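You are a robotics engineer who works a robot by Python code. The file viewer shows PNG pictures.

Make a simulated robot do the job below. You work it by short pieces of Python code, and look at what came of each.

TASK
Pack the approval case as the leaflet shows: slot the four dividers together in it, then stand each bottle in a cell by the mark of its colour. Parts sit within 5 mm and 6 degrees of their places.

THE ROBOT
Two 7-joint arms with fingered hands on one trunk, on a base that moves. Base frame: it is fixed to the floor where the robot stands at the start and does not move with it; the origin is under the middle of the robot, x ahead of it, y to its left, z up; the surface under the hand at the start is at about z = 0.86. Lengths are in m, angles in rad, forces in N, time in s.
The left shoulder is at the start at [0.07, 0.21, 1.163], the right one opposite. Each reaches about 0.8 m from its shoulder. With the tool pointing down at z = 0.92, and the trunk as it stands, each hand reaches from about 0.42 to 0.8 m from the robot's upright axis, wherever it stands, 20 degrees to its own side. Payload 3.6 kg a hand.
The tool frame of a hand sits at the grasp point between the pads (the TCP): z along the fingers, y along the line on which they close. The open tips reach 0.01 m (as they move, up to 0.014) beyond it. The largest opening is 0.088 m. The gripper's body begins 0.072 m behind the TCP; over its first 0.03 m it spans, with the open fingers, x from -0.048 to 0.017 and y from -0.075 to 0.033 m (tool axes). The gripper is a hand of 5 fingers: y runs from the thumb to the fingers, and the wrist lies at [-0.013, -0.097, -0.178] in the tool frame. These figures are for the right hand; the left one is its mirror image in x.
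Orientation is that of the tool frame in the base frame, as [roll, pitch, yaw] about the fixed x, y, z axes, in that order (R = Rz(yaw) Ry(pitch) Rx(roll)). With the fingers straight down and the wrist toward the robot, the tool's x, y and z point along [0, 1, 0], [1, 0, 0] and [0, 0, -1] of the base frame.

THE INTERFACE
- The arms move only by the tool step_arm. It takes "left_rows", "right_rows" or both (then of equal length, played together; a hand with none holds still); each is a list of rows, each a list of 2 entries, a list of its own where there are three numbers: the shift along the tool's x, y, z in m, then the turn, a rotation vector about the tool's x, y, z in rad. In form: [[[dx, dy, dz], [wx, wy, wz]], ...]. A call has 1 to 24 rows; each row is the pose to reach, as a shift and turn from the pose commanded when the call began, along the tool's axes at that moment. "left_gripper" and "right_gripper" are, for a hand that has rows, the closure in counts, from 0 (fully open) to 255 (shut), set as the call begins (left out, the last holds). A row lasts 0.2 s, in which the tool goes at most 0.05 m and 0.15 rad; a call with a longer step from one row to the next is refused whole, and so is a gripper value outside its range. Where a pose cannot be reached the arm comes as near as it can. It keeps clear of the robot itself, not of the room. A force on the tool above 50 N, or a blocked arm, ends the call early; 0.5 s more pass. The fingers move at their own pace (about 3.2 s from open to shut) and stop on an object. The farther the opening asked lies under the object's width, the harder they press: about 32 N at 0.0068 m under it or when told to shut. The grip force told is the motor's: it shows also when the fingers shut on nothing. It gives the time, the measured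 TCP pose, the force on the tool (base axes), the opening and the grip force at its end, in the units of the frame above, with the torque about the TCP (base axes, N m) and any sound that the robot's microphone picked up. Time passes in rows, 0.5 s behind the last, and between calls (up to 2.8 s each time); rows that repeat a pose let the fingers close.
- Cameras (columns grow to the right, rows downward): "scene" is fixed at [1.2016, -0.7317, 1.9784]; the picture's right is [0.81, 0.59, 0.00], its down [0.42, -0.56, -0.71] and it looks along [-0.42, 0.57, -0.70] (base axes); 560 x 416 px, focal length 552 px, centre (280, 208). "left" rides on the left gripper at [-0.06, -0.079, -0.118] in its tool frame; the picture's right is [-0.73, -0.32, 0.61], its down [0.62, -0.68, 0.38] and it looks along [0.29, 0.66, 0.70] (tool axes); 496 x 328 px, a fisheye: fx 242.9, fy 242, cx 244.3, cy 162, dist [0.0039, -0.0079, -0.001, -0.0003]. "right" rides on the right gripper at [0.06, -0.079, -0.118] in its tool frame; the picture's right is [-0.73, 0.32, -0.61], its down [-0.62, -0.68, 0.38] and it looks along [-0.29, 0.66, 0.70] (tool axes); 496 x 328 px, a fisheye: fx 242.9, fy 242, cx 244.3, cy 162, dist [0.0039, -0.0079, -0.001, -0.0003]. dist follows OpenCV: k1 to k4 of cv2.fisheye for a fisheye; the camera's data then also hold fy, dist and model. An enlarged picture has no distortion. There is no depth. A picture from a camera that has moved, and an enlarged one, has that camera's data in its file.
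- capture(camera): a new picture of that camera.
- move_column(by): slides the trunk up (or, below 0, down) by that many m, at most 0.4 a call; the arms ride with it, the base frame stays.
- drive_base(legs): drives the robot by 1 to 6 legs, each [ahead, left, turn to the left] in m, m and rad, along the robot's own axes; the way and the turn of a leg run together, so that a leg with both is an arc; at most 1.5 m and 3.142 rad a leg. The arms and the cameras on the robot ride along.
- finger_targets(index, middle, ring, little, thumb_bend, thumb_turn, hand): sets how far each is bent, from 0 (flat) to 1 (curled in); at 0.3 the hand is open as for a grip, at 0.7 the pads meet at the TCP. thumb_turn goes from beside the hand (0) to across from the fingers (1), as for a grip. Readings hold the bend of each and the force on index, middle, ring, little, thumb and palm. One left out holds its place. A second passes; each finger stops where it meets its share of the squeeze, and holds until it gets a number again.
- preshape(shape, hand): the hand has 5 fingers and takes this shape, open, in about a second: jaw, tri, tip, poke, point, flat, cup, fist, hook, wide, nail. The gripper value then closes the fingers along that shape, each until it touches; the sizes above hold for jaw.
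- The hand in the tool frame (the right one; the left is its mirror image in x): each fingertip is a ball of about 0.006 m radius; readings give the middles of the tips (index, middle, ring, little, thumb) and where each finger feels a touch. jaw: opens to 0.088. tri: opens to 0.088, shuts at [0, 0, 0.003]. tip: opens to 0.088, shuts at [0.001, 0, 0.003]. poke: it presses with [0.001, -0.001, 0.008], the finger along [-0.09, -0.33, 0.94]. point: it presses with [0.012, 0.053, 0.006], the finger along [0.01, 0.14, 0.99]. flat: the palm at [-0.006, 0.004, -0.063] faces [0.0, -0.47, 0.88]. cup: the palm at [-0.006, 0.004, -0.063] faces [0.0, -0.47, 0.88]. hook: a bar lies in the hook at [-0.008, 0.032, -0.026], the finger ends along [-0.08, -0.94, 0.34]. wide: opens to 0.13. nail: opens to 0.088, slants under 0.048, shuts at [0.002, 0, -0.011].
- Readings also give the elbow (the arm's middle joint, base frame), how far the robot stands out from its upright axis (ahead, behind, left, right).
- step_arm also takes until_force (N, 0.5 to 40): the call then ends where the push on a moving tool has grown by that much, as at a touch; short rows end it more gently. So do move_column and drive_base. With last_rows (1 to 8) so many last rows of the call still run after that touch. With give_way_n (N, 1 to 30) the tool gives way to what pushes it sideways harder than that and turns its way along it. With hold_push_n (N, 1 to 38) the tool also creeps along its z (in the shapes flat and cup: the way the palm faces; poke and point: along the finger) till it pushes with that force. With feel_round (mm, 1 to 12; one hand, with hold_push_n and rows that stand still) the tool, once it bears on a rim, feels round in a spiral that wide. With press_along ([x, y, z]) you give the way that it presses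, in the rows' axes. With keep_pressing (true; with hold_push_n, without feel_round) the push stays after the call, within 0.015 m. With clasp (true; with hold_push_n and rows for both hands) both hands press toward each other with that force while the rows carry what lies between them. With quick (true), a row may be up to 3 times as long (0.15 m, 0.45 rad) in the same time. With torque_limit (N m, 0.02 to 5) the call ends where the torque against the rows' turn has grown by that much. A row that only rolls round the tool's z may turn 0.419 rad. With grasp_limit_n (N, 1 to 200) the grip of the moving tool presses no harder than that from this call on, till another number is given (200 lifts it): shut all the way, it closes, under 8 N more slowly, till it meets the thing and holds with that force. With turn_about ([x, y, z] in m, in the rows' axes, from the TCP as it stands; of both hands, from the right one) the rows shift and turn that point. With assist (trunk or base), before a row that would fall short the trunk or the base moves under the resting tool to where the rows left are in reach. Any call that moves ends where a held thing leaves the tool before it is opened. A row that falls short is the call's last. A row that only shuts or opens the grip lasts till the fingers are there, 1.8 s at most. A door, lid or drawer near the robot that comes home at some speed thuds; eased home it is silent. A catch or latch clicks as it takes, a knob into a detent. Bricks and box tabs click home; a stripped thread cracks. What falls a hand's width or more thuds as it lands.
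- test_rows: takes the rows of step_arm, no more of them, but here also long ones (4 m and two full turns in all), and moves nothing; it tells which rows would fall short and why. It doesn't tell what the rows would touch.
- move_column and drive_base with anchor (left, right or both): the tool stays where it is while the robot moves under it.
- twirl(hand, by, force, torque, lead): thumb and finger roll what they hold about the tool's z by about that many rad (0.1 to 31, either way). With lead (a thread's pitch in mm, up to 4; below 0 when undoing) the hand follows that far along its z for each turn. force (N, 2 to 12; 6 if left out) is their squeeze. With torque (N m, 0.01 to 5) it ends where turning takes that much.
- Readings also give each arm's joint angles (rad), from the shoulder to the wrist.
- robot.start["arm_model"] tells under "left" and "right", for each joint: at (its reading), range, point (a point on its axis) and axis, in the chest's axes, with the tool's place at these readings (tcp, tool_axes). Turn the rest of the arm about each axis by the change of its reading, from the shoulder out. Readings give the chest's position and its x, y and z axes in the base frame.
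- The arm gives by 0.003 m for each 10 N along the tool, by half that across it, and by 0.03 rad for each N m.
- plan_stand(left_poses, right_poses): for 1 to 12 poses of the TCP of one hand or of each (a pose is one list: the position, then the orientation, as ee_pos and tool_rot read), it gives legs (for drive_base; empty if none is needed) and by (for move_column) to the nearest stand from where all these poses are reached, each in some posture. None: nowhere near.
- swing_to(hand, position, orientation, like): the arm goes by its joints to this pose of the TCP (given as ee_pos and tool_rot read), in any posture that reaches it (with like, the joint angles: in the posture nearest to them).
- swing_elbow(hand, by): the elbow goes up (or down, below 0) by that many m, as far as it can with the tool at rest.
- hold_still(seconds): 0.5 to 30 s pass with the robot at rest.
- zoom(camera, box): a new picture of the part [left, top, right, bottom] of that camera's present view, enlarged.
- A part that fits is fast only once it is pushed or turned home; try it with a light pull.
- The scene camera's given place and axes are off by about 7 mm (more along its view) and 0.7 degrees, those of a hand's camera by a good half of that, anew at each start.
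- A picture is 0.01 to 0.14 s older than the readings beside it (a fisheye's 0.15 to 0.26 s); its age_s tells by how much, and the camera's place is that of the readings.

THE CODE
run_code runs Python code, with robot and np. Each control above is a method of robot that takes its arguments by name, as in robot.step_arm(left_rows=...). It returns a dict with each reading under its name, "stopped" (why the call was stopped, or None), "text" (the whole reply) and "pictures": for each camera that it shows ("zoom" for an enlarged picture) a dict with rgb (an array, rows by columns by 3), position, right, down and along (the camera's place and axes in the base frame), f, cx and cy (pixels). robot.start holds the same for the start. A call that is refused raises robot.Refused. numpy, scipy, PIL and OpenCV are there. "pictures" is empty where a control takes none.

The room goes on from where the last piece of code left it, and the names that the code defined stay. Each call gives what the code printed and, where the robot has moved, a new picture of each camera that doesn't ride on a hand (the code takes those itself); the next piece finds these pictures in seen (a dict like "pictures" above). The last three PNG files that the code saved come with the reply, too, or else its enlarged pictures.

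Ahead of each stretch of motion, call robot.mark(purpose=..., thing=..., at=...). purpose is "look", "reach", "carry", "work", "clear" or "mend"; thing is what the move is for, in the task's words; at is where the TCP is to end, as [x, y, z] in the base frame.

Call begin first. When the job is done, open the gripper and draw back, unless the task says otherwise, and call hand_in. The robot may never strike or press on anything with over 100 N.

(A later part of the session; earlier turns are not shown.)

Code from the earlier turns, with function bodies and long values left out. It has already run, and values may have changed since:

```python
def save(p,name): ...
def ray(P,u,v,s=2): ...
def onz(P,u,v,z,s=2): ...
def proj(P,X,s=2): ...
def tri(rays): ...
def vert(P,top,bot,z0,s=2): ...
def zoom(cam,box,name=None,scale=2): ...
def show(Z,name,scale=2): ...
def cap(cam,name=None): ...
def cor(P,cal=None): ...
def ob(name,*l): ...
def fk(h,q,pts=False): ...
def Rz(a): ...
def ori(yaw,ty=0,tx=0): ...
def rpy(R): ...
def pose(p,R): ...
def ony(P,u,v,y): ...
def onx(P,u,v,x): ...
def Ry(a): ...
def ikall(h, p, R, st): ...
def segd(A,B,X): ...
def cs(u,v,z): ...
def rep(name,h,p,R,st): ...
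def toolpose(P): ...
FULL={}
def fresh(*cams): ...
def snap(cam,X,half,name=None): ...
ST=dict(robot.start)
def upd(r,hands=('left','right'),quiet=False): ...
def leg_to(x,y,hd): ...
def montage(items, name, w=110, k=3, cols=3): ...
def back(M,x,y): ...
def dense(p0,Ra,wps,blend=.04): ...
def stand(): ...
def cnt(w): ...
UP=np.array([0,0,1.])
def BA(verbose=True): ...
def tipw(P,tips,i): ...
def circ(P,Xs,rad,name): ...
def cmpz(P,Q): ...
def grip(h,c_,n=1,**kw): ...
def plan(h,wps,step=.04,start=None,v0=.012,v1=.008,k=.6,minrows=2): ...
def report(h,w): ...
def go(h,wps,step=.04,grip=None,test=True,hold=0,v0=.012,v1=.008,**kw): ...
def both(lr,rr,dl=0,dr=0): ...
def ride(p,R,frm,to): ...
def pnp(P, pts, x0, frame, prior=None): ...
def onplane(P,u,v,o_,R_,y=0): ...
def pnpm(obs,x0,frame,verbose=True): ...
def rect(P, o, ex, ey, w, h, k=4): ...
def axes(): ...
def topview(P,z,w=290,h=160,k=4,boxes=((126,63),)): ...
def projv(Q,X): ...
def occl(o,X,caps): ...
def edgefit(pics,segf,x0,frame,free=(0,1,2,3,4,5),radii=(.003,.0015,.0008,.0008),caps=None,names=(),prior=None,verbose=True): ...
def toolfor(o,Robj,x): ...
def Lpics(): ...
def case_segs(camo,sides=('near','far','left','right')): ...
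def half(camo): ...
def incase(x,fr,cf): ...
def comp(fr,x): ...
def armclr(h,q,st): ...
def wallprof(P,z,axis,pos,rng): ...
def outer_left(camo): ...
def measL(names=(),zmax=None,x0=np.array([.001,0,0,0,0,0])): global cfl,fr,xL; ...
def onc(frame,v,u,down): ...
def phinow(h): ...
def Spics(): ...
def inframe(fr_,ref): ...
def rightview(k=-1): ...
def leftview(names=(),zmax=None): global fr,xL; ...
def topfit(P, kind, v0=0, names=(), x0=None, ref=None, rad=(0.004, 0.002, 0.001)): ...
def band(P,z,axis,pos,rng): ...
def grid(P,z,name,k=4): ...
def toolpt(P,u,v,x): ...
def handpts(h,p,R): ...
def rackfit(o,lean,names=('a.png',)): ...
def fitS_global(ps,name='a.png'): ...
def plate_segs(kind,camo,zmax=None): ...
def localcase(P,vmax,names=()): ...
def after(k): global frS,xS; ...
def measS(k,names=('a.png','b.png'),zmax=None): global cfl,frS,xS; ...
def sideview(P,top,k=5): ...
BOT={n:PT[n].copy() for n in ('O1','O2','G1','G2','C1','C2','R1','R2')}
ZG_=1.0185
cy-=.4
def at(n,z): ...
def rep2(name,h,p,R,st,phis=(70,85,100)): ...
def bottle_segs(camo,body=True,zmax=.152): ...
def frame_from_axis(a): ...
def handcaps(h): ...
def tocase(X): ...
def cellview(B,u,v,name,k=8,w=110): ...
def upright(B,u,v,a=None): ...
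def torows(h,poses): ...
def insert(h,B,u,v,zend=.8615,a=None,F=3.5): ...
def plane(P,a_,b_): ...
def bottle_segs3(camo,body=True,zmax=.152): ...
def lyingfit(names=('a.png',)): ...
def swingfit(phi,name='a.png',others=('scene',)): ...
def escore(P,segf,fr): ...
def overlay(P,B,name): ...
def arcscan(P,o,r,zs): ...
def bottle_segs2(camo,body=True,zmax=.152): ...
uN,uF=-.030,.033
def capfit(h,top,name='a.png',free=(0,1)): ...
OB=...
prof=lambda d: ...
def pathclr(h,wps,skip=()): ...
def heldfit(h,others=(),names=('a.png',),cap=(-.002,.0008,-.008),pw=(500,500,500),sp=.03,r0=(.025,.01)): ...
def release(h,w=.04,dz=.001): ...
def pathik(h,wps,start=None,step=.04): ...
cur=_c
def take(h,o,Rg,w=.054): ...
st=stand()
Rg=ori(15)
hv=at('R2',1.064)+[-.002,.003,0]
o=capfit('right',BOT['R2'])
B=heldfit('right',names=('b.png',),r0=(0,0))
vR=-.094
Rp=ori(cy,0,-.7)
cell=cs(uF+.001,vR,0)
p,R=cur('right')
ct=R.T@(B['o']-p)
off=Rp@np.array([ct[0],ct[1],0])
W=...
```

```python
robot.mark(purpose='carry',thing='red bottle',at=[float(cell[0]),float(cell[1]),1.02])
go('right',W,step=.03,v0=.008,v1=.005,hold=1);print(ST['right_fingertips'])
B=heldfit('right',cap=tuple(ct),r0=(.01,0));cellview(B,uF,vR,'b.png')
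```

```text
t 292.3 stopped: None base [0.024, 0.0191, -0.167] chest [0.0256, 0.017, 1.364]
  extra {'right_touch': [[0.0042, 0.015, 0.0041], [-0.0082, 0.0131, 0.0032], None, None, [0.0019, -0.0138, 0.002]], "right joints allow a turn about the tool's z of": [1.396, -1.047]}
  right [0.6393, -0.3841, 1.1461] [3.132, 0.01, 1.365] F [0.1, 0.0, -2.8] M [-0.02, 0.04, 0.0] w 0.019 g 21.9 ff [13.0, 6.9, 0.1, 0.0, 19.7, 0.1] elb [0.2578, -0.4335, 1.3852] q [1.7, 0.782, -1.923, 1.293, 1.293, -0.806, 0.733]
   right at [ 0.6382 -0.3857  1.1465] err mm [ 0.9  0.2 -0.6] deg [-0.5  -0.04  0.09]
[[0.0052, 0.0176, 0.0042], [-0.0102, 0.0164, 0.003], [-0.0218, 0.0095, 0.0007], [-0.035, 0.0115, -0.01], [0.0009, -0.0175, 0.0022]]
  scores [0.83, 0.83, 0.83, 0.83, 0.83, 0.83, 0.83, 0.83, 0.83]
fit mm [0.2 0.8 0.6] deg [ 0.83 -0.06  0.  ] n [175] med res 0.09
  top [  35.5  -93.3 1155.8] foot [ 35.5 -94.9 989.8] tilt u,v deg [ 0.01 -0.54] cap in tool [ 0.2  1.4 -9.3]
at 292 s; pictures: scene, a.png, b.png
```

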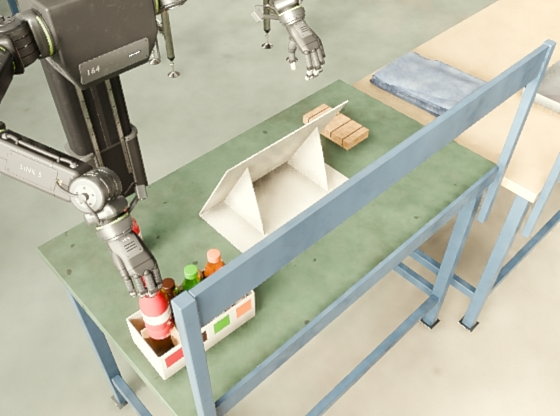

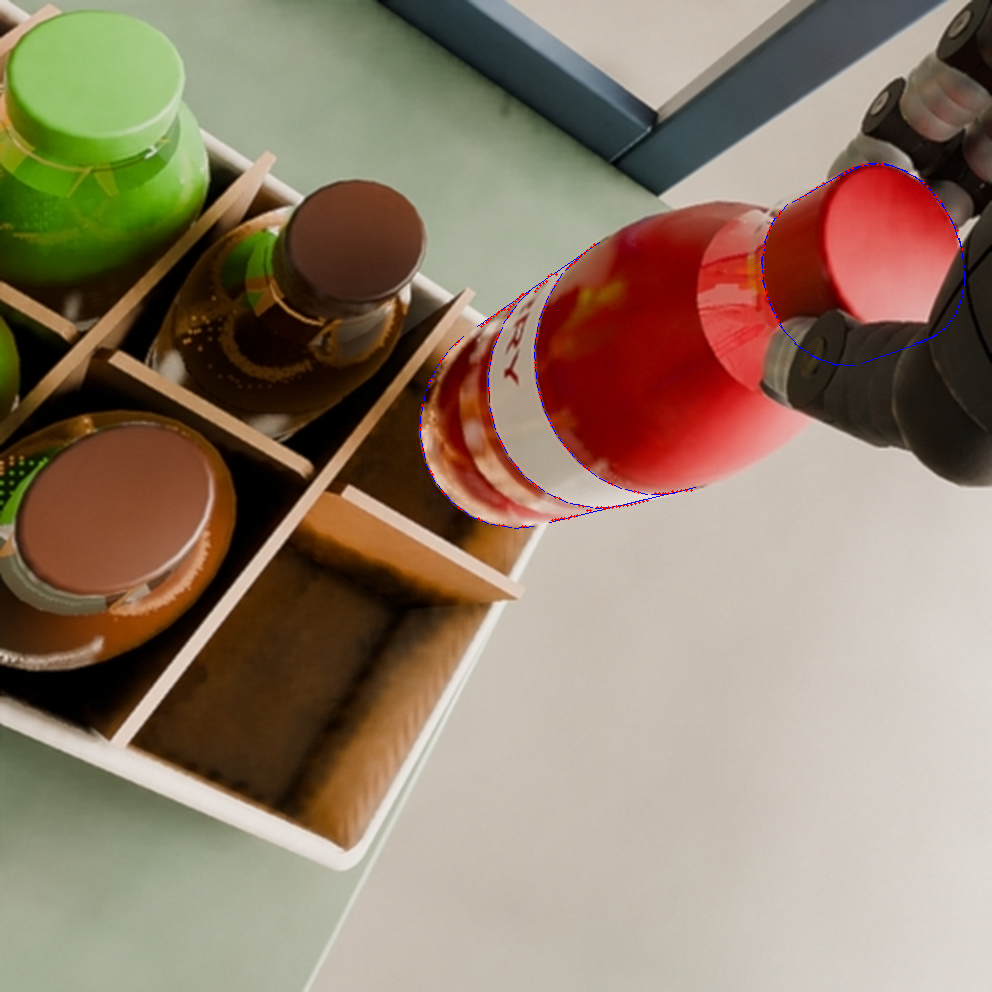

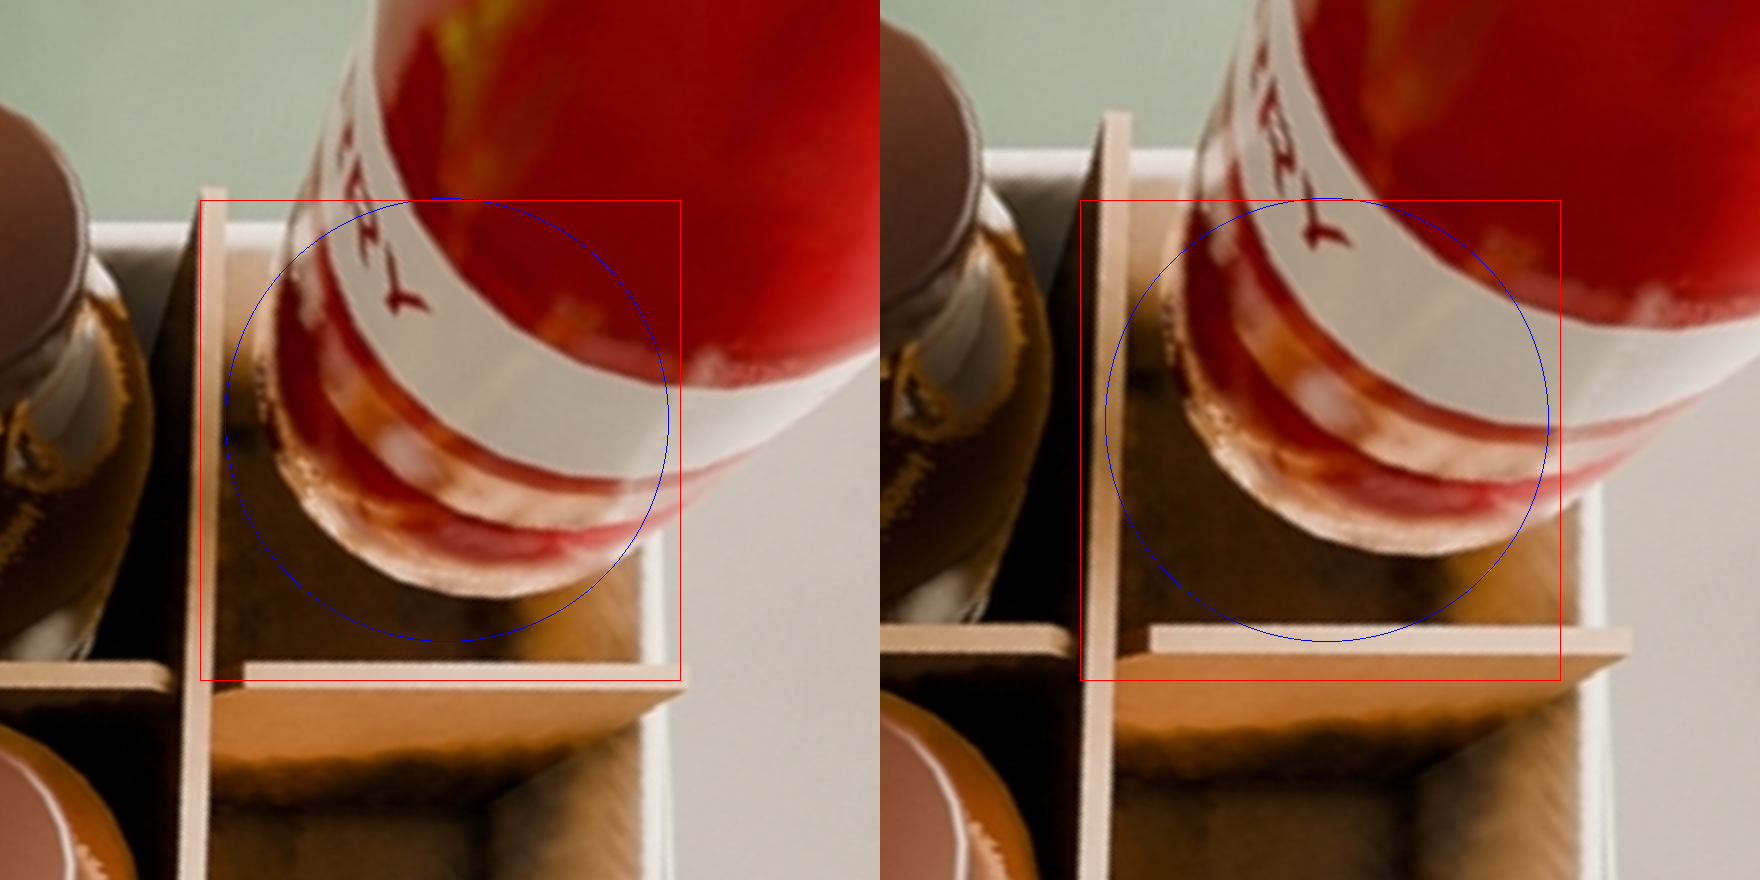

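```python
r=insert('right',B,.0352,-.0965,zend=.862)
fresh('scene','left','right');p,R=cur('right');snap('right',p-UP*.04,.1,'a.png');snap('scene',cs(0,0,.98),.15,'c.png')
OB['R2']=cs(uF,vR,1.029);Rg=ori(60);hv=at('R1',1.064)+[-.003,.003,0]
Wout=[(p+UP*.07,R,.025),(np.array([.48,-.30,1.095]),ori(28),.08),(hv+[.035,-.02,.018],ori(56),.03),(hv,Rg)]
pathik('right',Wout)
```

```text
t 298.6 stopped: None base [0.024, 0.0191, -0.167] chest [0.0257, 0.0167, 1.3669]
  extra {'right_touch': [[0.0044, 0.0144, 0.0043], [-0.0082, 0.0127, 0.0043], None, None, [0.0014, -0.0138, 0.0017]], "right joints allow a turn about the tool's z of": [1.396, -0.175]}
  right [0.6369, -0.3876, 1.0201] [3.135, -0.003, 1.365] F [-0.6, -0.1, -1.4] M [0.01, 0.01, 0.02] w 0.0181 g 22.0 ff [12.2, 7.3, 0.0, 0.0, 18.7, 0.1] elb [0.2696, -0.4161, 1.3231] q [1.435, 0.696, -1.936, 1.114, 1.171, -0.574, 0.805]
   right at [ 0.6363 -0.3879  1.0214] err mm [-1.1  0.7  2.7] deg [0.09 0.35 0.18]
16 ['0.54(-40-136)', '0.53(-40-136)', '0.52(-40-136)', '0.49(24-132)', '0.47(32-128)', '0.45(40-128)', '0.43(44-124)', '0.41(44-119)', '0.39(48-119)', '0.37(48-116)', '0.35(52-116)', '0.34(52-116)', '0.32(52-116)', '0.31(52-112)', '0.30(52-112)', '0.30(52-112)']
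at 299 s; pictures: scene, a.png, c.png
```

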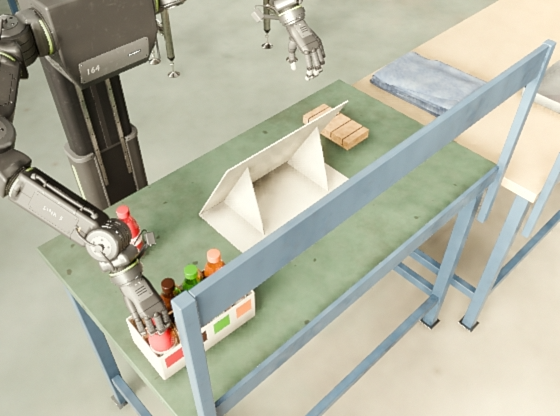

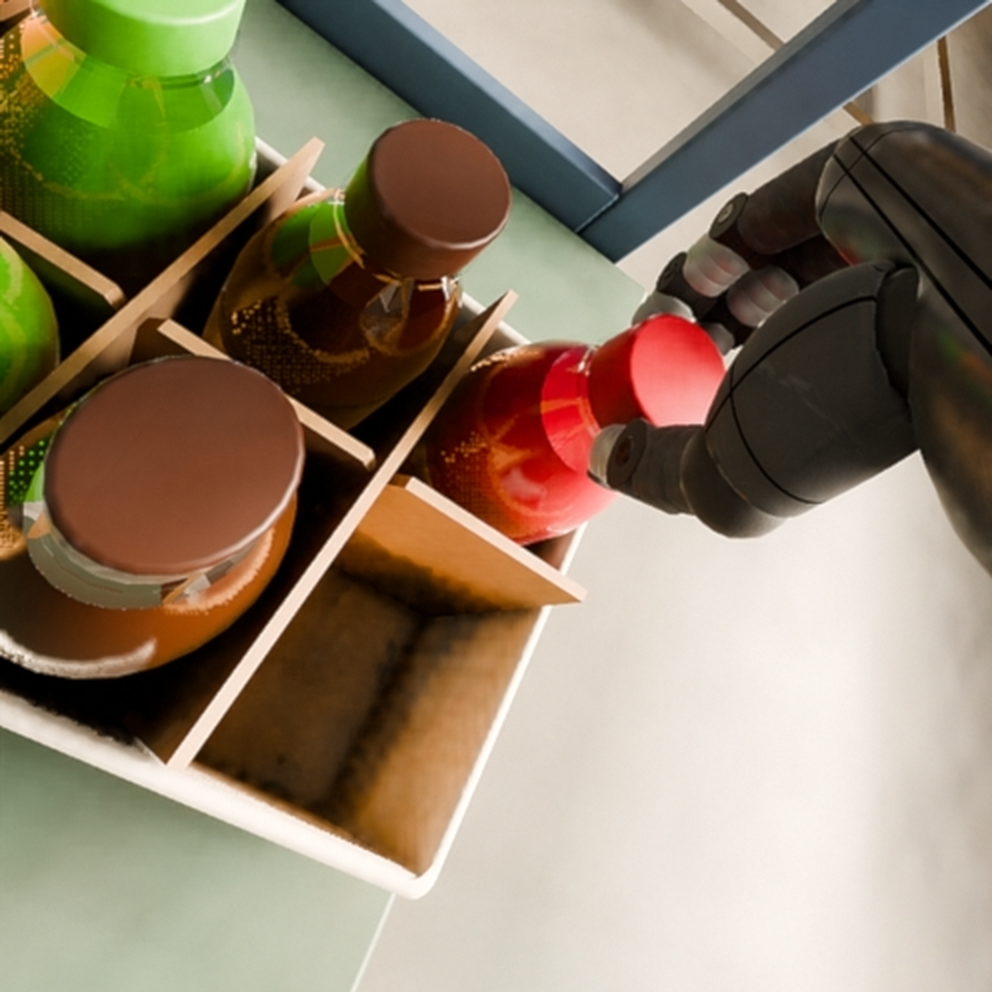

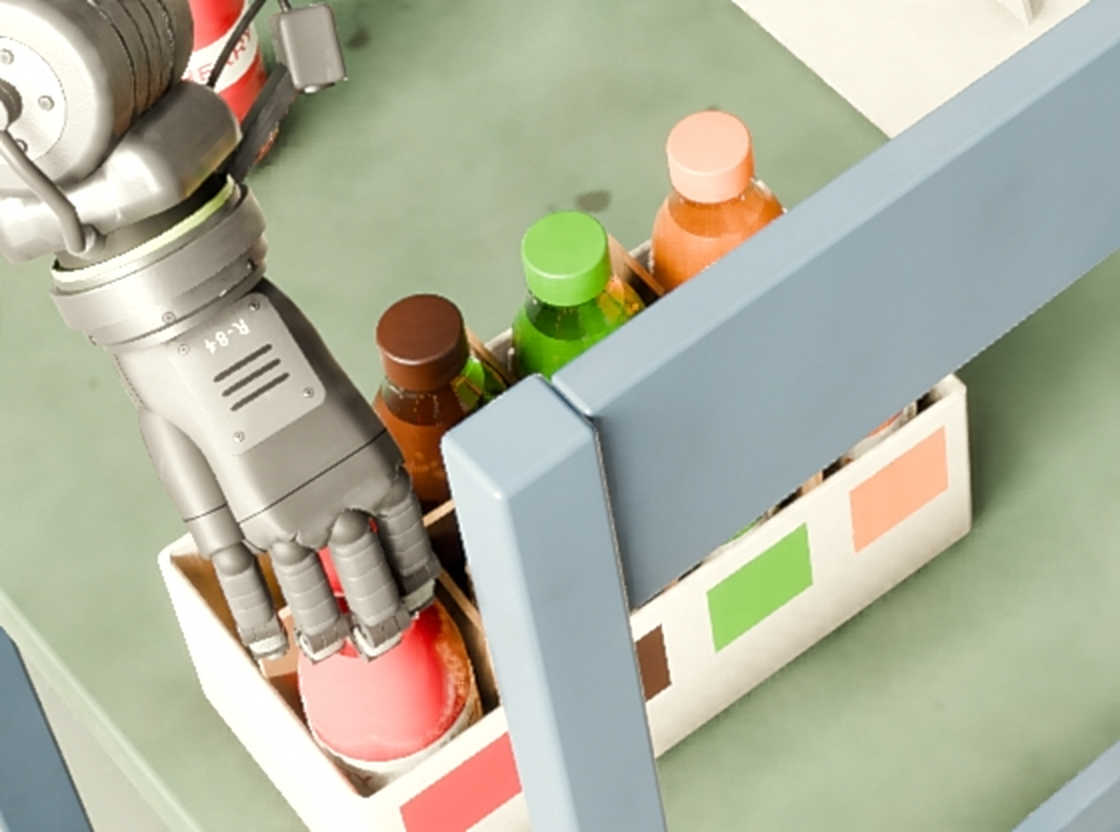

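```python
robot.mark(purpose='clear',thing='red bottle',at=list(map(float,p+UP*.05)))
release('right',w=.042,dz=.0015)
robot.mark(purpose='reach',thing='red bottle',at=list(map(float,at('R1',ZG_))))
go('right',Wout,step=.037,v0=.007,v1=.006,grip=cnt(.052))
o=capfit('right',BOT['R1']);show(FULL['right'],'b.png')
```

```text
t 300.0 stopped: None base [0.024, 0.0191, -0.167] chest [0.0252, 0.0178, 1.3666]
  extra {'left_mean force': [0.02, -0.09, -0.04], 'right_mean force': [0.38, -0.03, 0.84], "right joints allow a turn about the tool's z of": [1.396, -0.175]}
  right [0.6371, -0.3885, 1.019] [3.135, -0.001, 1.365] F [0.2, 0.1, -0.1] M [0.02, 0.0, -0.01] w 0.0422 g 0.1 ff [0.0, 0.0, 0.1, 0.0, 0.0, 0.1] elb [0.2751, -0.4163, 1.3232] q [1.429, 0.693, -1.934, 1.107, 1.171, -0.569, 0.803]
[[0.0052, 0.0268, 0.0027], [-0.0101, 0.0265, 0.0034], [-0.0229, 0.0285, -0.0001], [-0.036, 0.0287, -0.0095], [-0.0003, -0.0279, 0.0014]] None
t 304.0 stopped: None base [0.024, 0.0191, -0.167] chest [0.0228, 0.0181, 1.3656]
  extra {"right joints allow a turn about the tool's z of": [0.698, -3.491]}
  right [0.344, -0.2159, 1.0619] [3.138, -0.002, 2.615] F [0.1, 1.0, 0.6] M [-0.02, 0.01, -0.03] w 0.051 g 0.1 ff [0.0, 0.1, 0.0, 0.0, 0.0, 0.1] elb [0.1173, -0.4996, 1.3561] q [1.63, 1.274, -2.128, 2.304, 1.37, -0.552, -0.213]
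   right at [ 0.3437 -0.2153  1.0642] err mm [0.6 0.5 0.2] deg [ 0.46 -0.15 -0.22]
  cap [ 0.3418 -0.2173  1.026 ] in tool mm [ 0.6 -3.  38.1] score 0.99
at 304 s; pictures: scene, a.png, b.png
```

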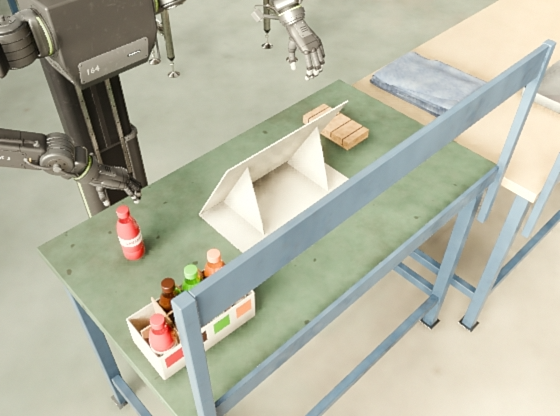

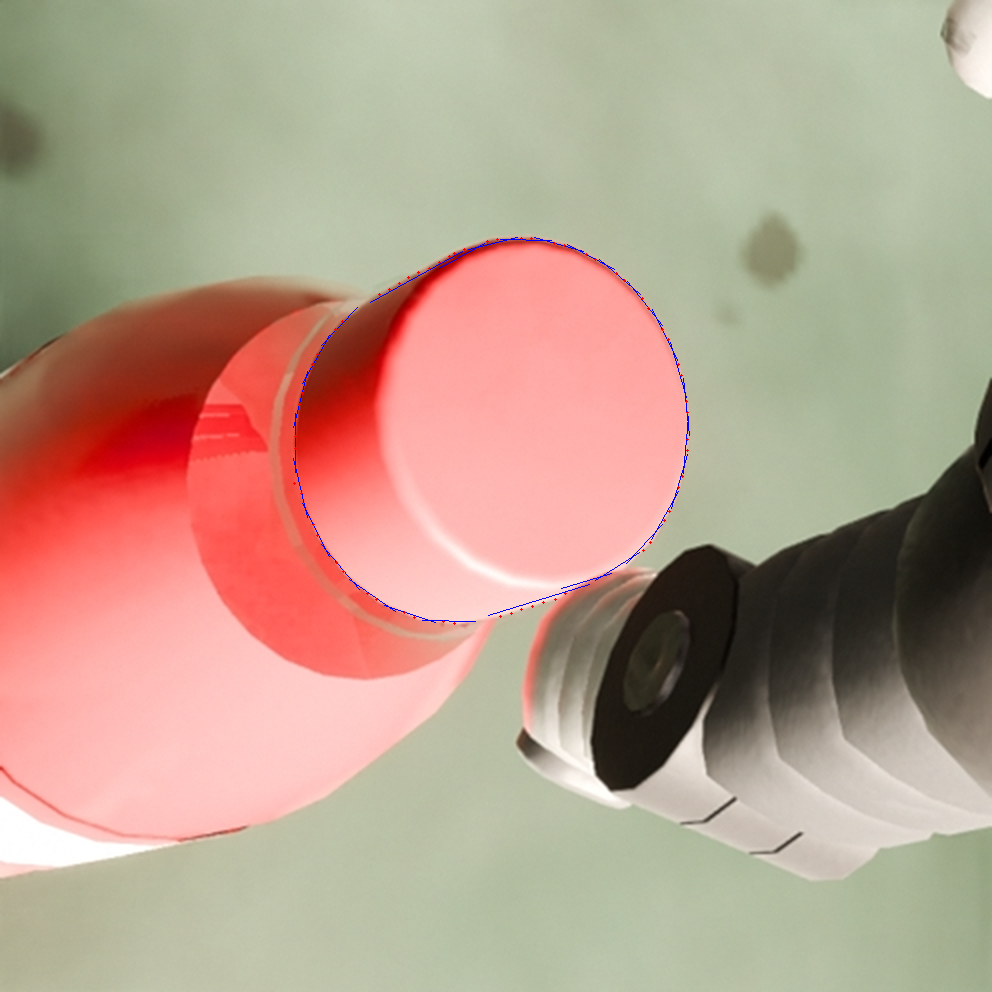

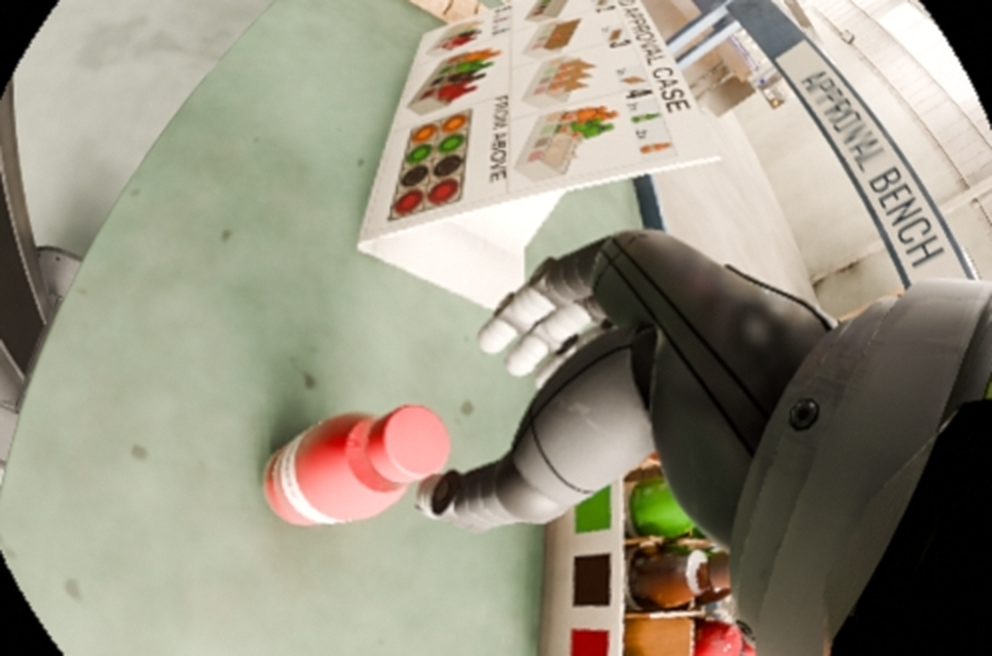

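```python
def take(h,o,Rg,w=.054):
    m=1 if h=='right' else -1
    tg=np.array([*o[:2],ZG_])+Rg[:,0]*.001*m
    go(h,[(tg,Rg)],step=.015,v0=.008,v1=.005,grip=cnt(w),grasp_limit_n=22)
    o=capfit(h,np.array([*o[:2],1.0255]));p,R=cur(h);e=R.T@(o-p)-[-.0015*m,0,-.0075]
    assert np.hypot(e[0],e[1])<.006,e
    sh=[float(e[0]*.8),float(e[1]*.8),float(np.clip(e[2],-.003,.003)*.6)]
    r=upd(robot.step_arm(**{h+'_rows':[[sh,[0,0,0]]]*7,h+'_gripper':255}),hands=(h,));print(r[h+'_fingertips'])
    return r
take('right',o,Rg)
B=heldfit('right',names=('b.png',),r0=(0,0));del OB['R1']
vR=-.0945;Rp=ori(cy-5,0,-.7);cell=cs(uN+.0005,vR,0);p,R=cur('right');ct=R.T@(B['o']-p);off=Rp@np.array([ct[0],ct[1],0])
W=[(p+[.008,-.008,.055],ori(58),.04),(np.array([.43,-.31,1.155]),ori(25),.07),(cs(-.10,-.104,1.178),ori(cy+3,0,-.7),.04),(cell-off+UP*(1.157+ct[2]),Rp)]
print(pathclr('right',W));pathik('right',W,step=.035)
```

```text
t 305.5 stopped: None base [0.024, 0.0191, -0.167] chest [0.0229, 0.0182, 1.3656]
  extra {"right joints allow a turn about the tool's z of": [0.0, 0.0]}
  right [0.3408, -0.2162, 1.0174] [-3.134, -0.001, 2.615] F [-0.7, 0.1, -0.3] M [-0.01, 0.0, 0.0] w 0.053 g 0.2 ff [0.0, 0.0, 0.0, 0.0, 0.0, 0.0] elb [0.1344, -0.4957, 1.3393] q [1.504, 1.213, -2.15, 2.225, 1.227, -0.457, -0.157]
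   right at [ 0.3409 -0.2168  1.0171] err mm [-0.   0.  -1.4] deg [-0.32  0.12 -0.28]
  cap [ 0.3412 -0.2186  1.0255] in tool mm [-1.1 -1.4 -8.4] score 0.98
t 307.5 stopped: None base [0.024, 0.0191, -0.167] chest [0.0229, 0.0181, 1.3656]
  extra {'left_mean force': [0.0, 0.01, -0.02], 'right_mean force': [0.12, 0.11, -0.18], 'right_touch': [[0.0045, 0.0132, 0.0028], [-0.009, 0.0153, 0.0033], None, None, [-0.0009, -0.0136, 0.0018]], "right joints allow a turn about the tool's z of": [0.0, 0.0]}
  right [0.339, -0.2164, 1.0178] [-3.134, 0.001, 2.615] F [-0.5, -0.3, -0.3] M [0.02, -0.01, 0.01] w 0.0204 g 15.7 ff [8.4, 6.9, 0.1, 0.0, 15.0, 0.0] elb [0.1359, -0.4963, 1.3411] q [1.504, 1.222, -2.15, 2.231, 1.227, -0.457, -0.162]
[[0.0054, 0.0165, 0.0028], [-0.0099, 0.019, 0.0035], [-0.0227, 0.0122, 0.0011], [-0.0362, 0.0143, -0.0092], [0.0009, -0.0174, 0.0021]]
  scores [0.92, 0.92, 0.92, 0.92, 0.92, 0.92, 0.92, 0.9, 0.58]
fit mm [-1.6  0.7 -0.1] deg [-0.01  0.08  0.  ] n [180] med res 0.11
  top [-289.3   11.1 1025.4] foot [-289.6   10.4  859.4] tilt u,v deg [-0.12 -0.24] cap in tool [-3.6  1.5 -8.1]
{'G2': 0.088, 'O1': 0.136, 'O2': 0.146, 'G1': 0.071, 'C1': 0.037, 'C2': 0.009, 'R2': 0.014, 'case': 0.016, 'leaf': 0.179}
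18 ['0.31(48-116)', '0.31(52-116)', '0.30(52-112)', '0.31(56-112)', '0.31(56-108)', '0.32(56-108)', '0.32(56-108)', '0.33(56-108)', '0.34(59-108)', '0.35(59-108)', '0.36(59-108)', '0.36(59-112)', '0.37(64-112)', '0.39(64-116)', '0.41(64-119)', '0.43(64-124)', '0.44(59-128)', '0.45(59-128)']
at 308 s; pictures: scene, a.png, b.png
```

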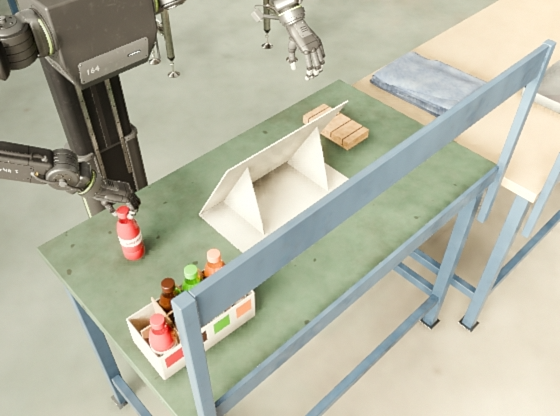

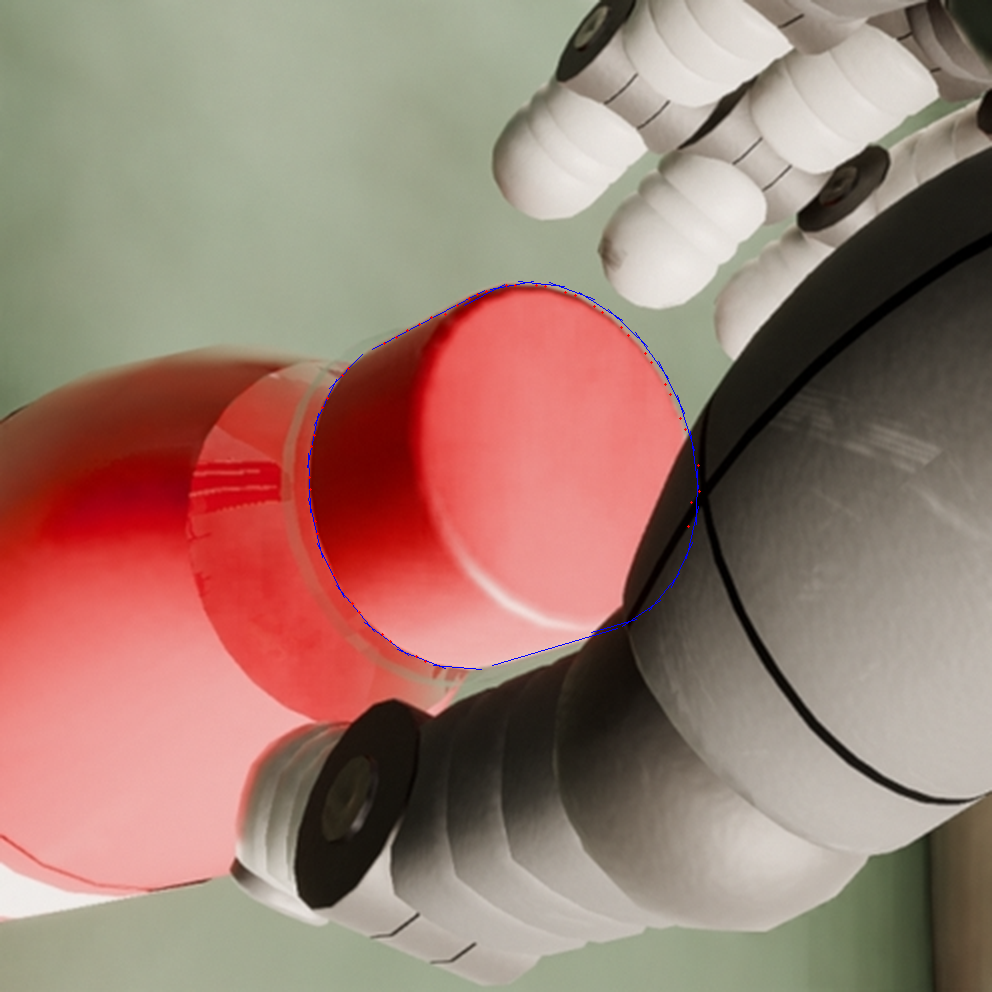

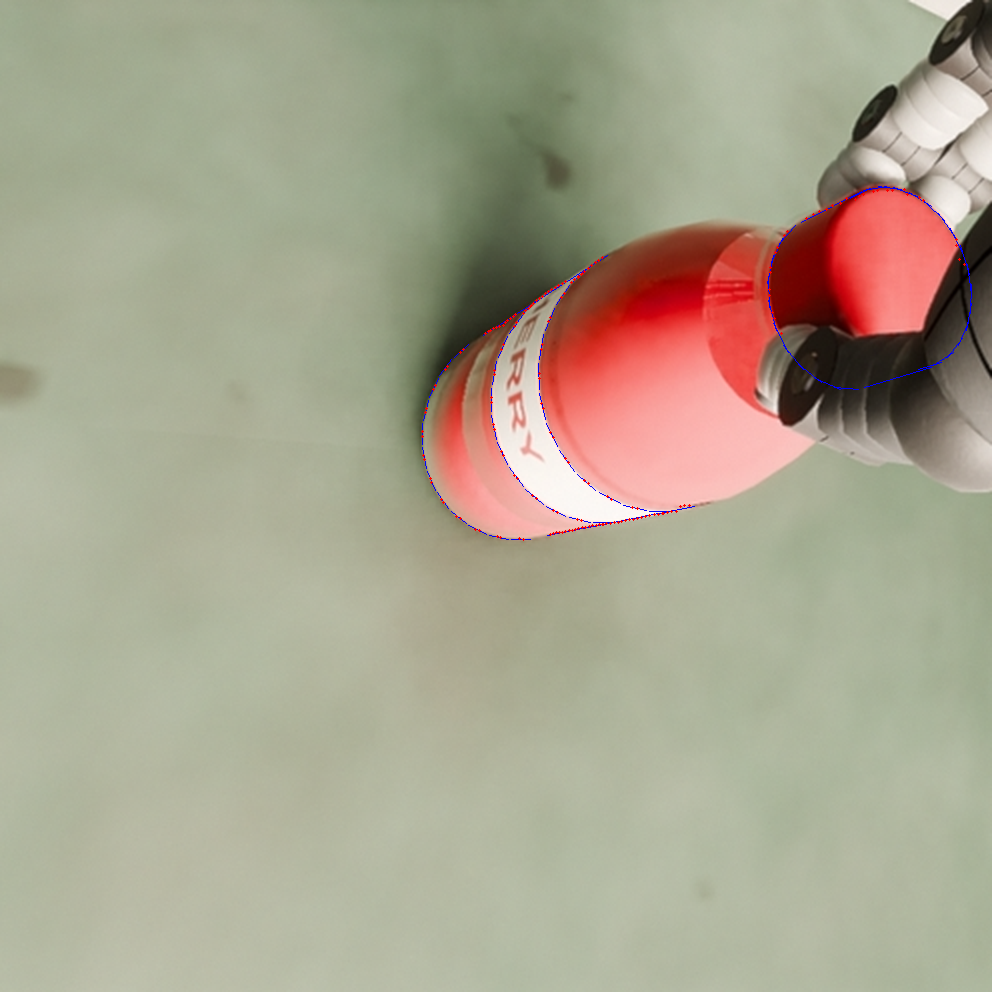

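```python
robot.mark(purpose='carry',thing='red bottle',at=[float(cell[0]),float(cell[1]),1.021])
go('right',W,step=.035,v0=.008,v1=.005,hold=1);print(ST['right_fingertips'])
B=heldfit('right',cap=tuple(ct),r0=(.01,0));cellview(B,uN,vR,'b.png')
```

```text
t 311.7 stopped: None base [0.024, 0.0191, -0.167] chest [0.0246, 0.016, 1.3631]
  extra {'right_touch': [[0.002, 0.0131, 0.0032], [-0.009, 0.0146, 0.0026], None, None, [-0.0014, -0.0137, 0.0018]], "right joints allow a turn about the tool's z of": [1.396, -1.571]}
  right [0.5769, -0.3681, 1.1511] [3.125, -0.001, 1.279] F [0.3, -0.7, -3.3] M [0.03, -0.01, 0.0] w 0.0188 g 21.7 ff [12.3, 9.8, 0.1, 0.1, 18.0, 0.0] elb [0.2111, -0.4654, 1.3904] q [1.773, 0.949, -1.96, 1.662, 1.084, -0.93, 1.061]
   right at [ 0.5768 -0.3683  1.15  ] err mm [1.4 1.1 1.1] deg [-0.15 -0.24  0.26]
[[0.0032, 0.0159, 0.0029], [-0.0097, 0.0176, 0.0034], [-0.0237, 0.0115, 0.001], [-0.0349, 0.0131, -0.0105], [0.0009, -0.0174, 0.0021]]
  scores [0.84, 0.84, 0.84, 0.84, 0.84, 0.84, 0.84, 0.76, 0.67]
fit mm [-0.9 -0.2  0.1] deg [0.54 0.17 0.  ] n [171] med res 0.1
  top [ -28.8  -94.  1158. ] foot [-27.5 -93.8 992. ] tilt u,v deg [0.43 0.06] cap in tool [-4.5  1.3 -8. ]
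at 312 s; pictures: scene, a.png, b.png
```

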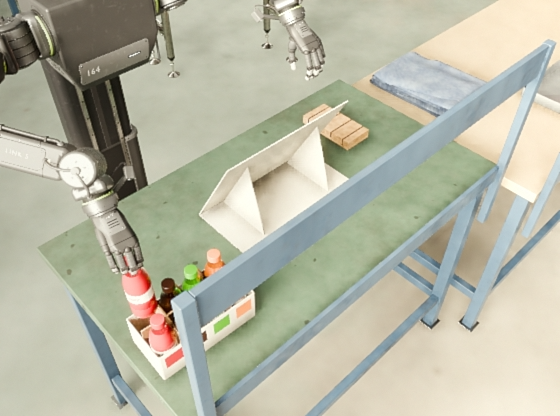

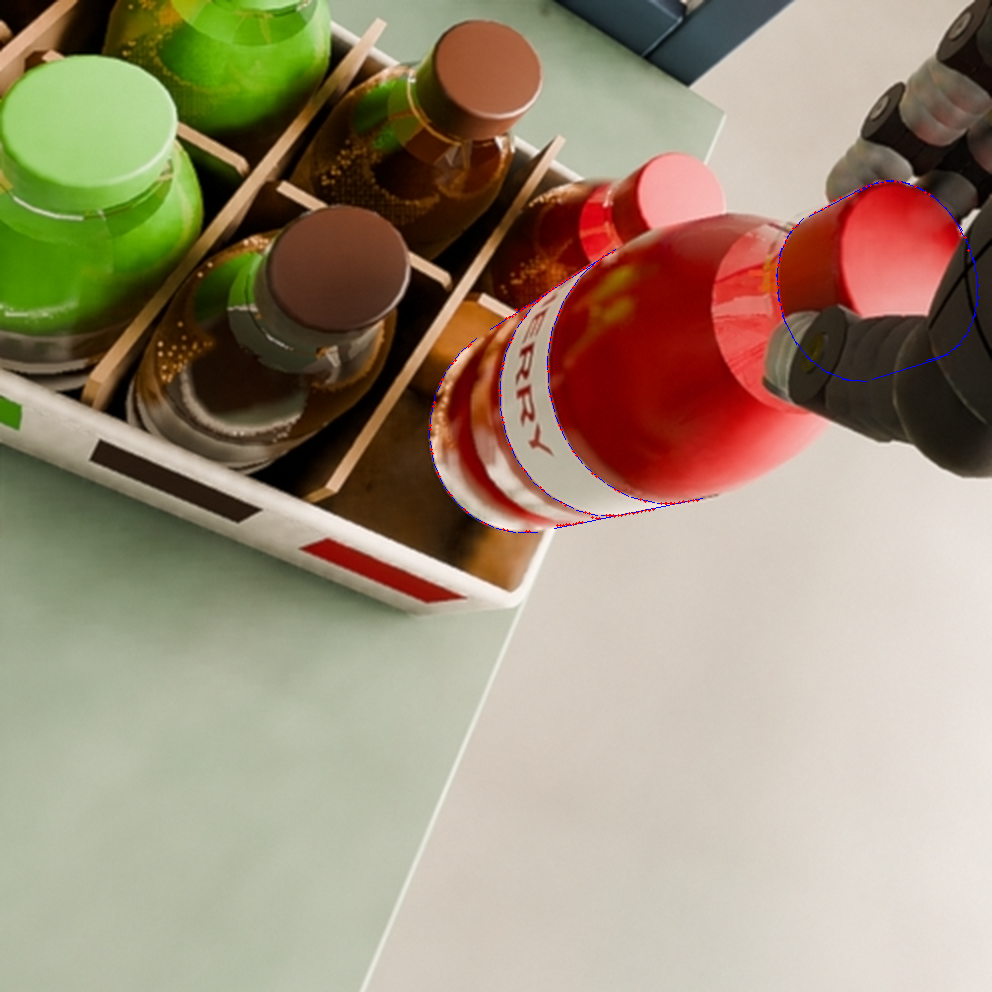

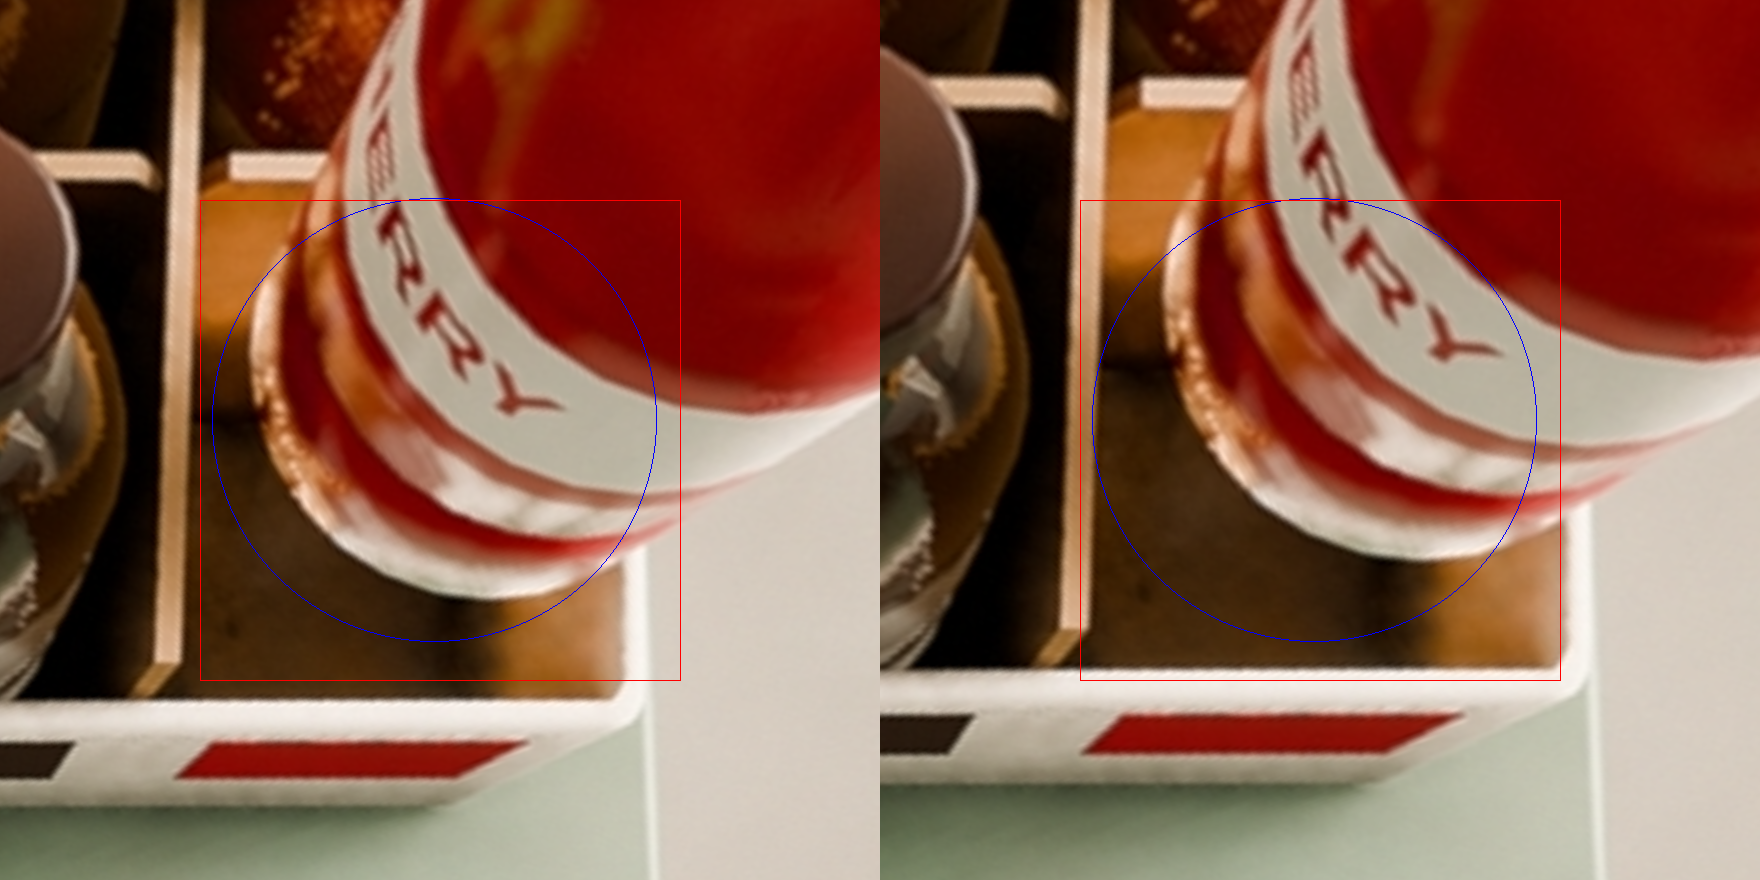

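```python
r=insert('right',B,-.0282,-.0943,zend=.8612)
fresh('scene','left','right');p,R=cur('right');snap('right',p-UP*.04,.1,'a.png');snap('scene',cs(0,0,.98),.15,'c.png')
st=stand()
for q,yw in (((.55,-.40,1.2),40),((.57,-.37,1.22),30),((.52,-.36,1.2),15)):
    rep('park','right',np.array(q),ori(yw),st);print(np.round(tocase(np.array(q)+ori(yw)@[.06,-.079,-.118]),3))
```

```text
t 318.5 stopped: stopped in row 18 (right hand): the force on the tool changed by as much as was asked; the commanded pose now lies on the row's line, as far along as the tool got base [0.024, 0.0191, -0.167] chest [0.0248, 0.0172, 1.3659]
  extra {'right_touch': [[0.0026, 0.013, 0.0035], [-0.0082, 0.0154, 0.0018], None, None, [-0.002, -0.0138, 0.0022]], "right joints allow a turn about the tool's z of": [1.745, -0.349], 'stopped in row 18 (right hand)': "the force on the tool changed by as much as was asked; the commanded pose now lies on the row's line, as far along as the tool got"}
  right [0.5764, -0.3681, 1.0218] [3.133, 0.008, 1.279] F [0.3, 0.3, -2.4] M [-0.02, 0.02, 0.01] w 0.0189 g 21.7 ff [11.9, 10.5, 0.1, 0.0, 17.4, 0.0] elb [0.2359, -0.4491, 1.3345] q [1.48, 0.86, -1.976, 1.51, 0.822, -0.74, 1.244]
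   right at [ 0.5769 -0.3675  1.0214] err mm [-0.3  1.2  2.2] deg [-0.3   0.05  0.01]
park       d=0.51 mg 0.49 | phi 60..124 Ez 1.29..1.46 clr 0.501
[-0.145 -0.151  1.318]
park       d=0.49 mg 0.54 | phi 56..124 Ez 1.29..1.48 clr 0.476
[-0.135 -0.101  1.338]
park       d=0.42 mg 0.56 | phi 60..116 Ez 1.27..1.47 clr 0.450
[-0.184 -0.075  1.318]
at 318 s; pictures: scene, a.png, c.png
```

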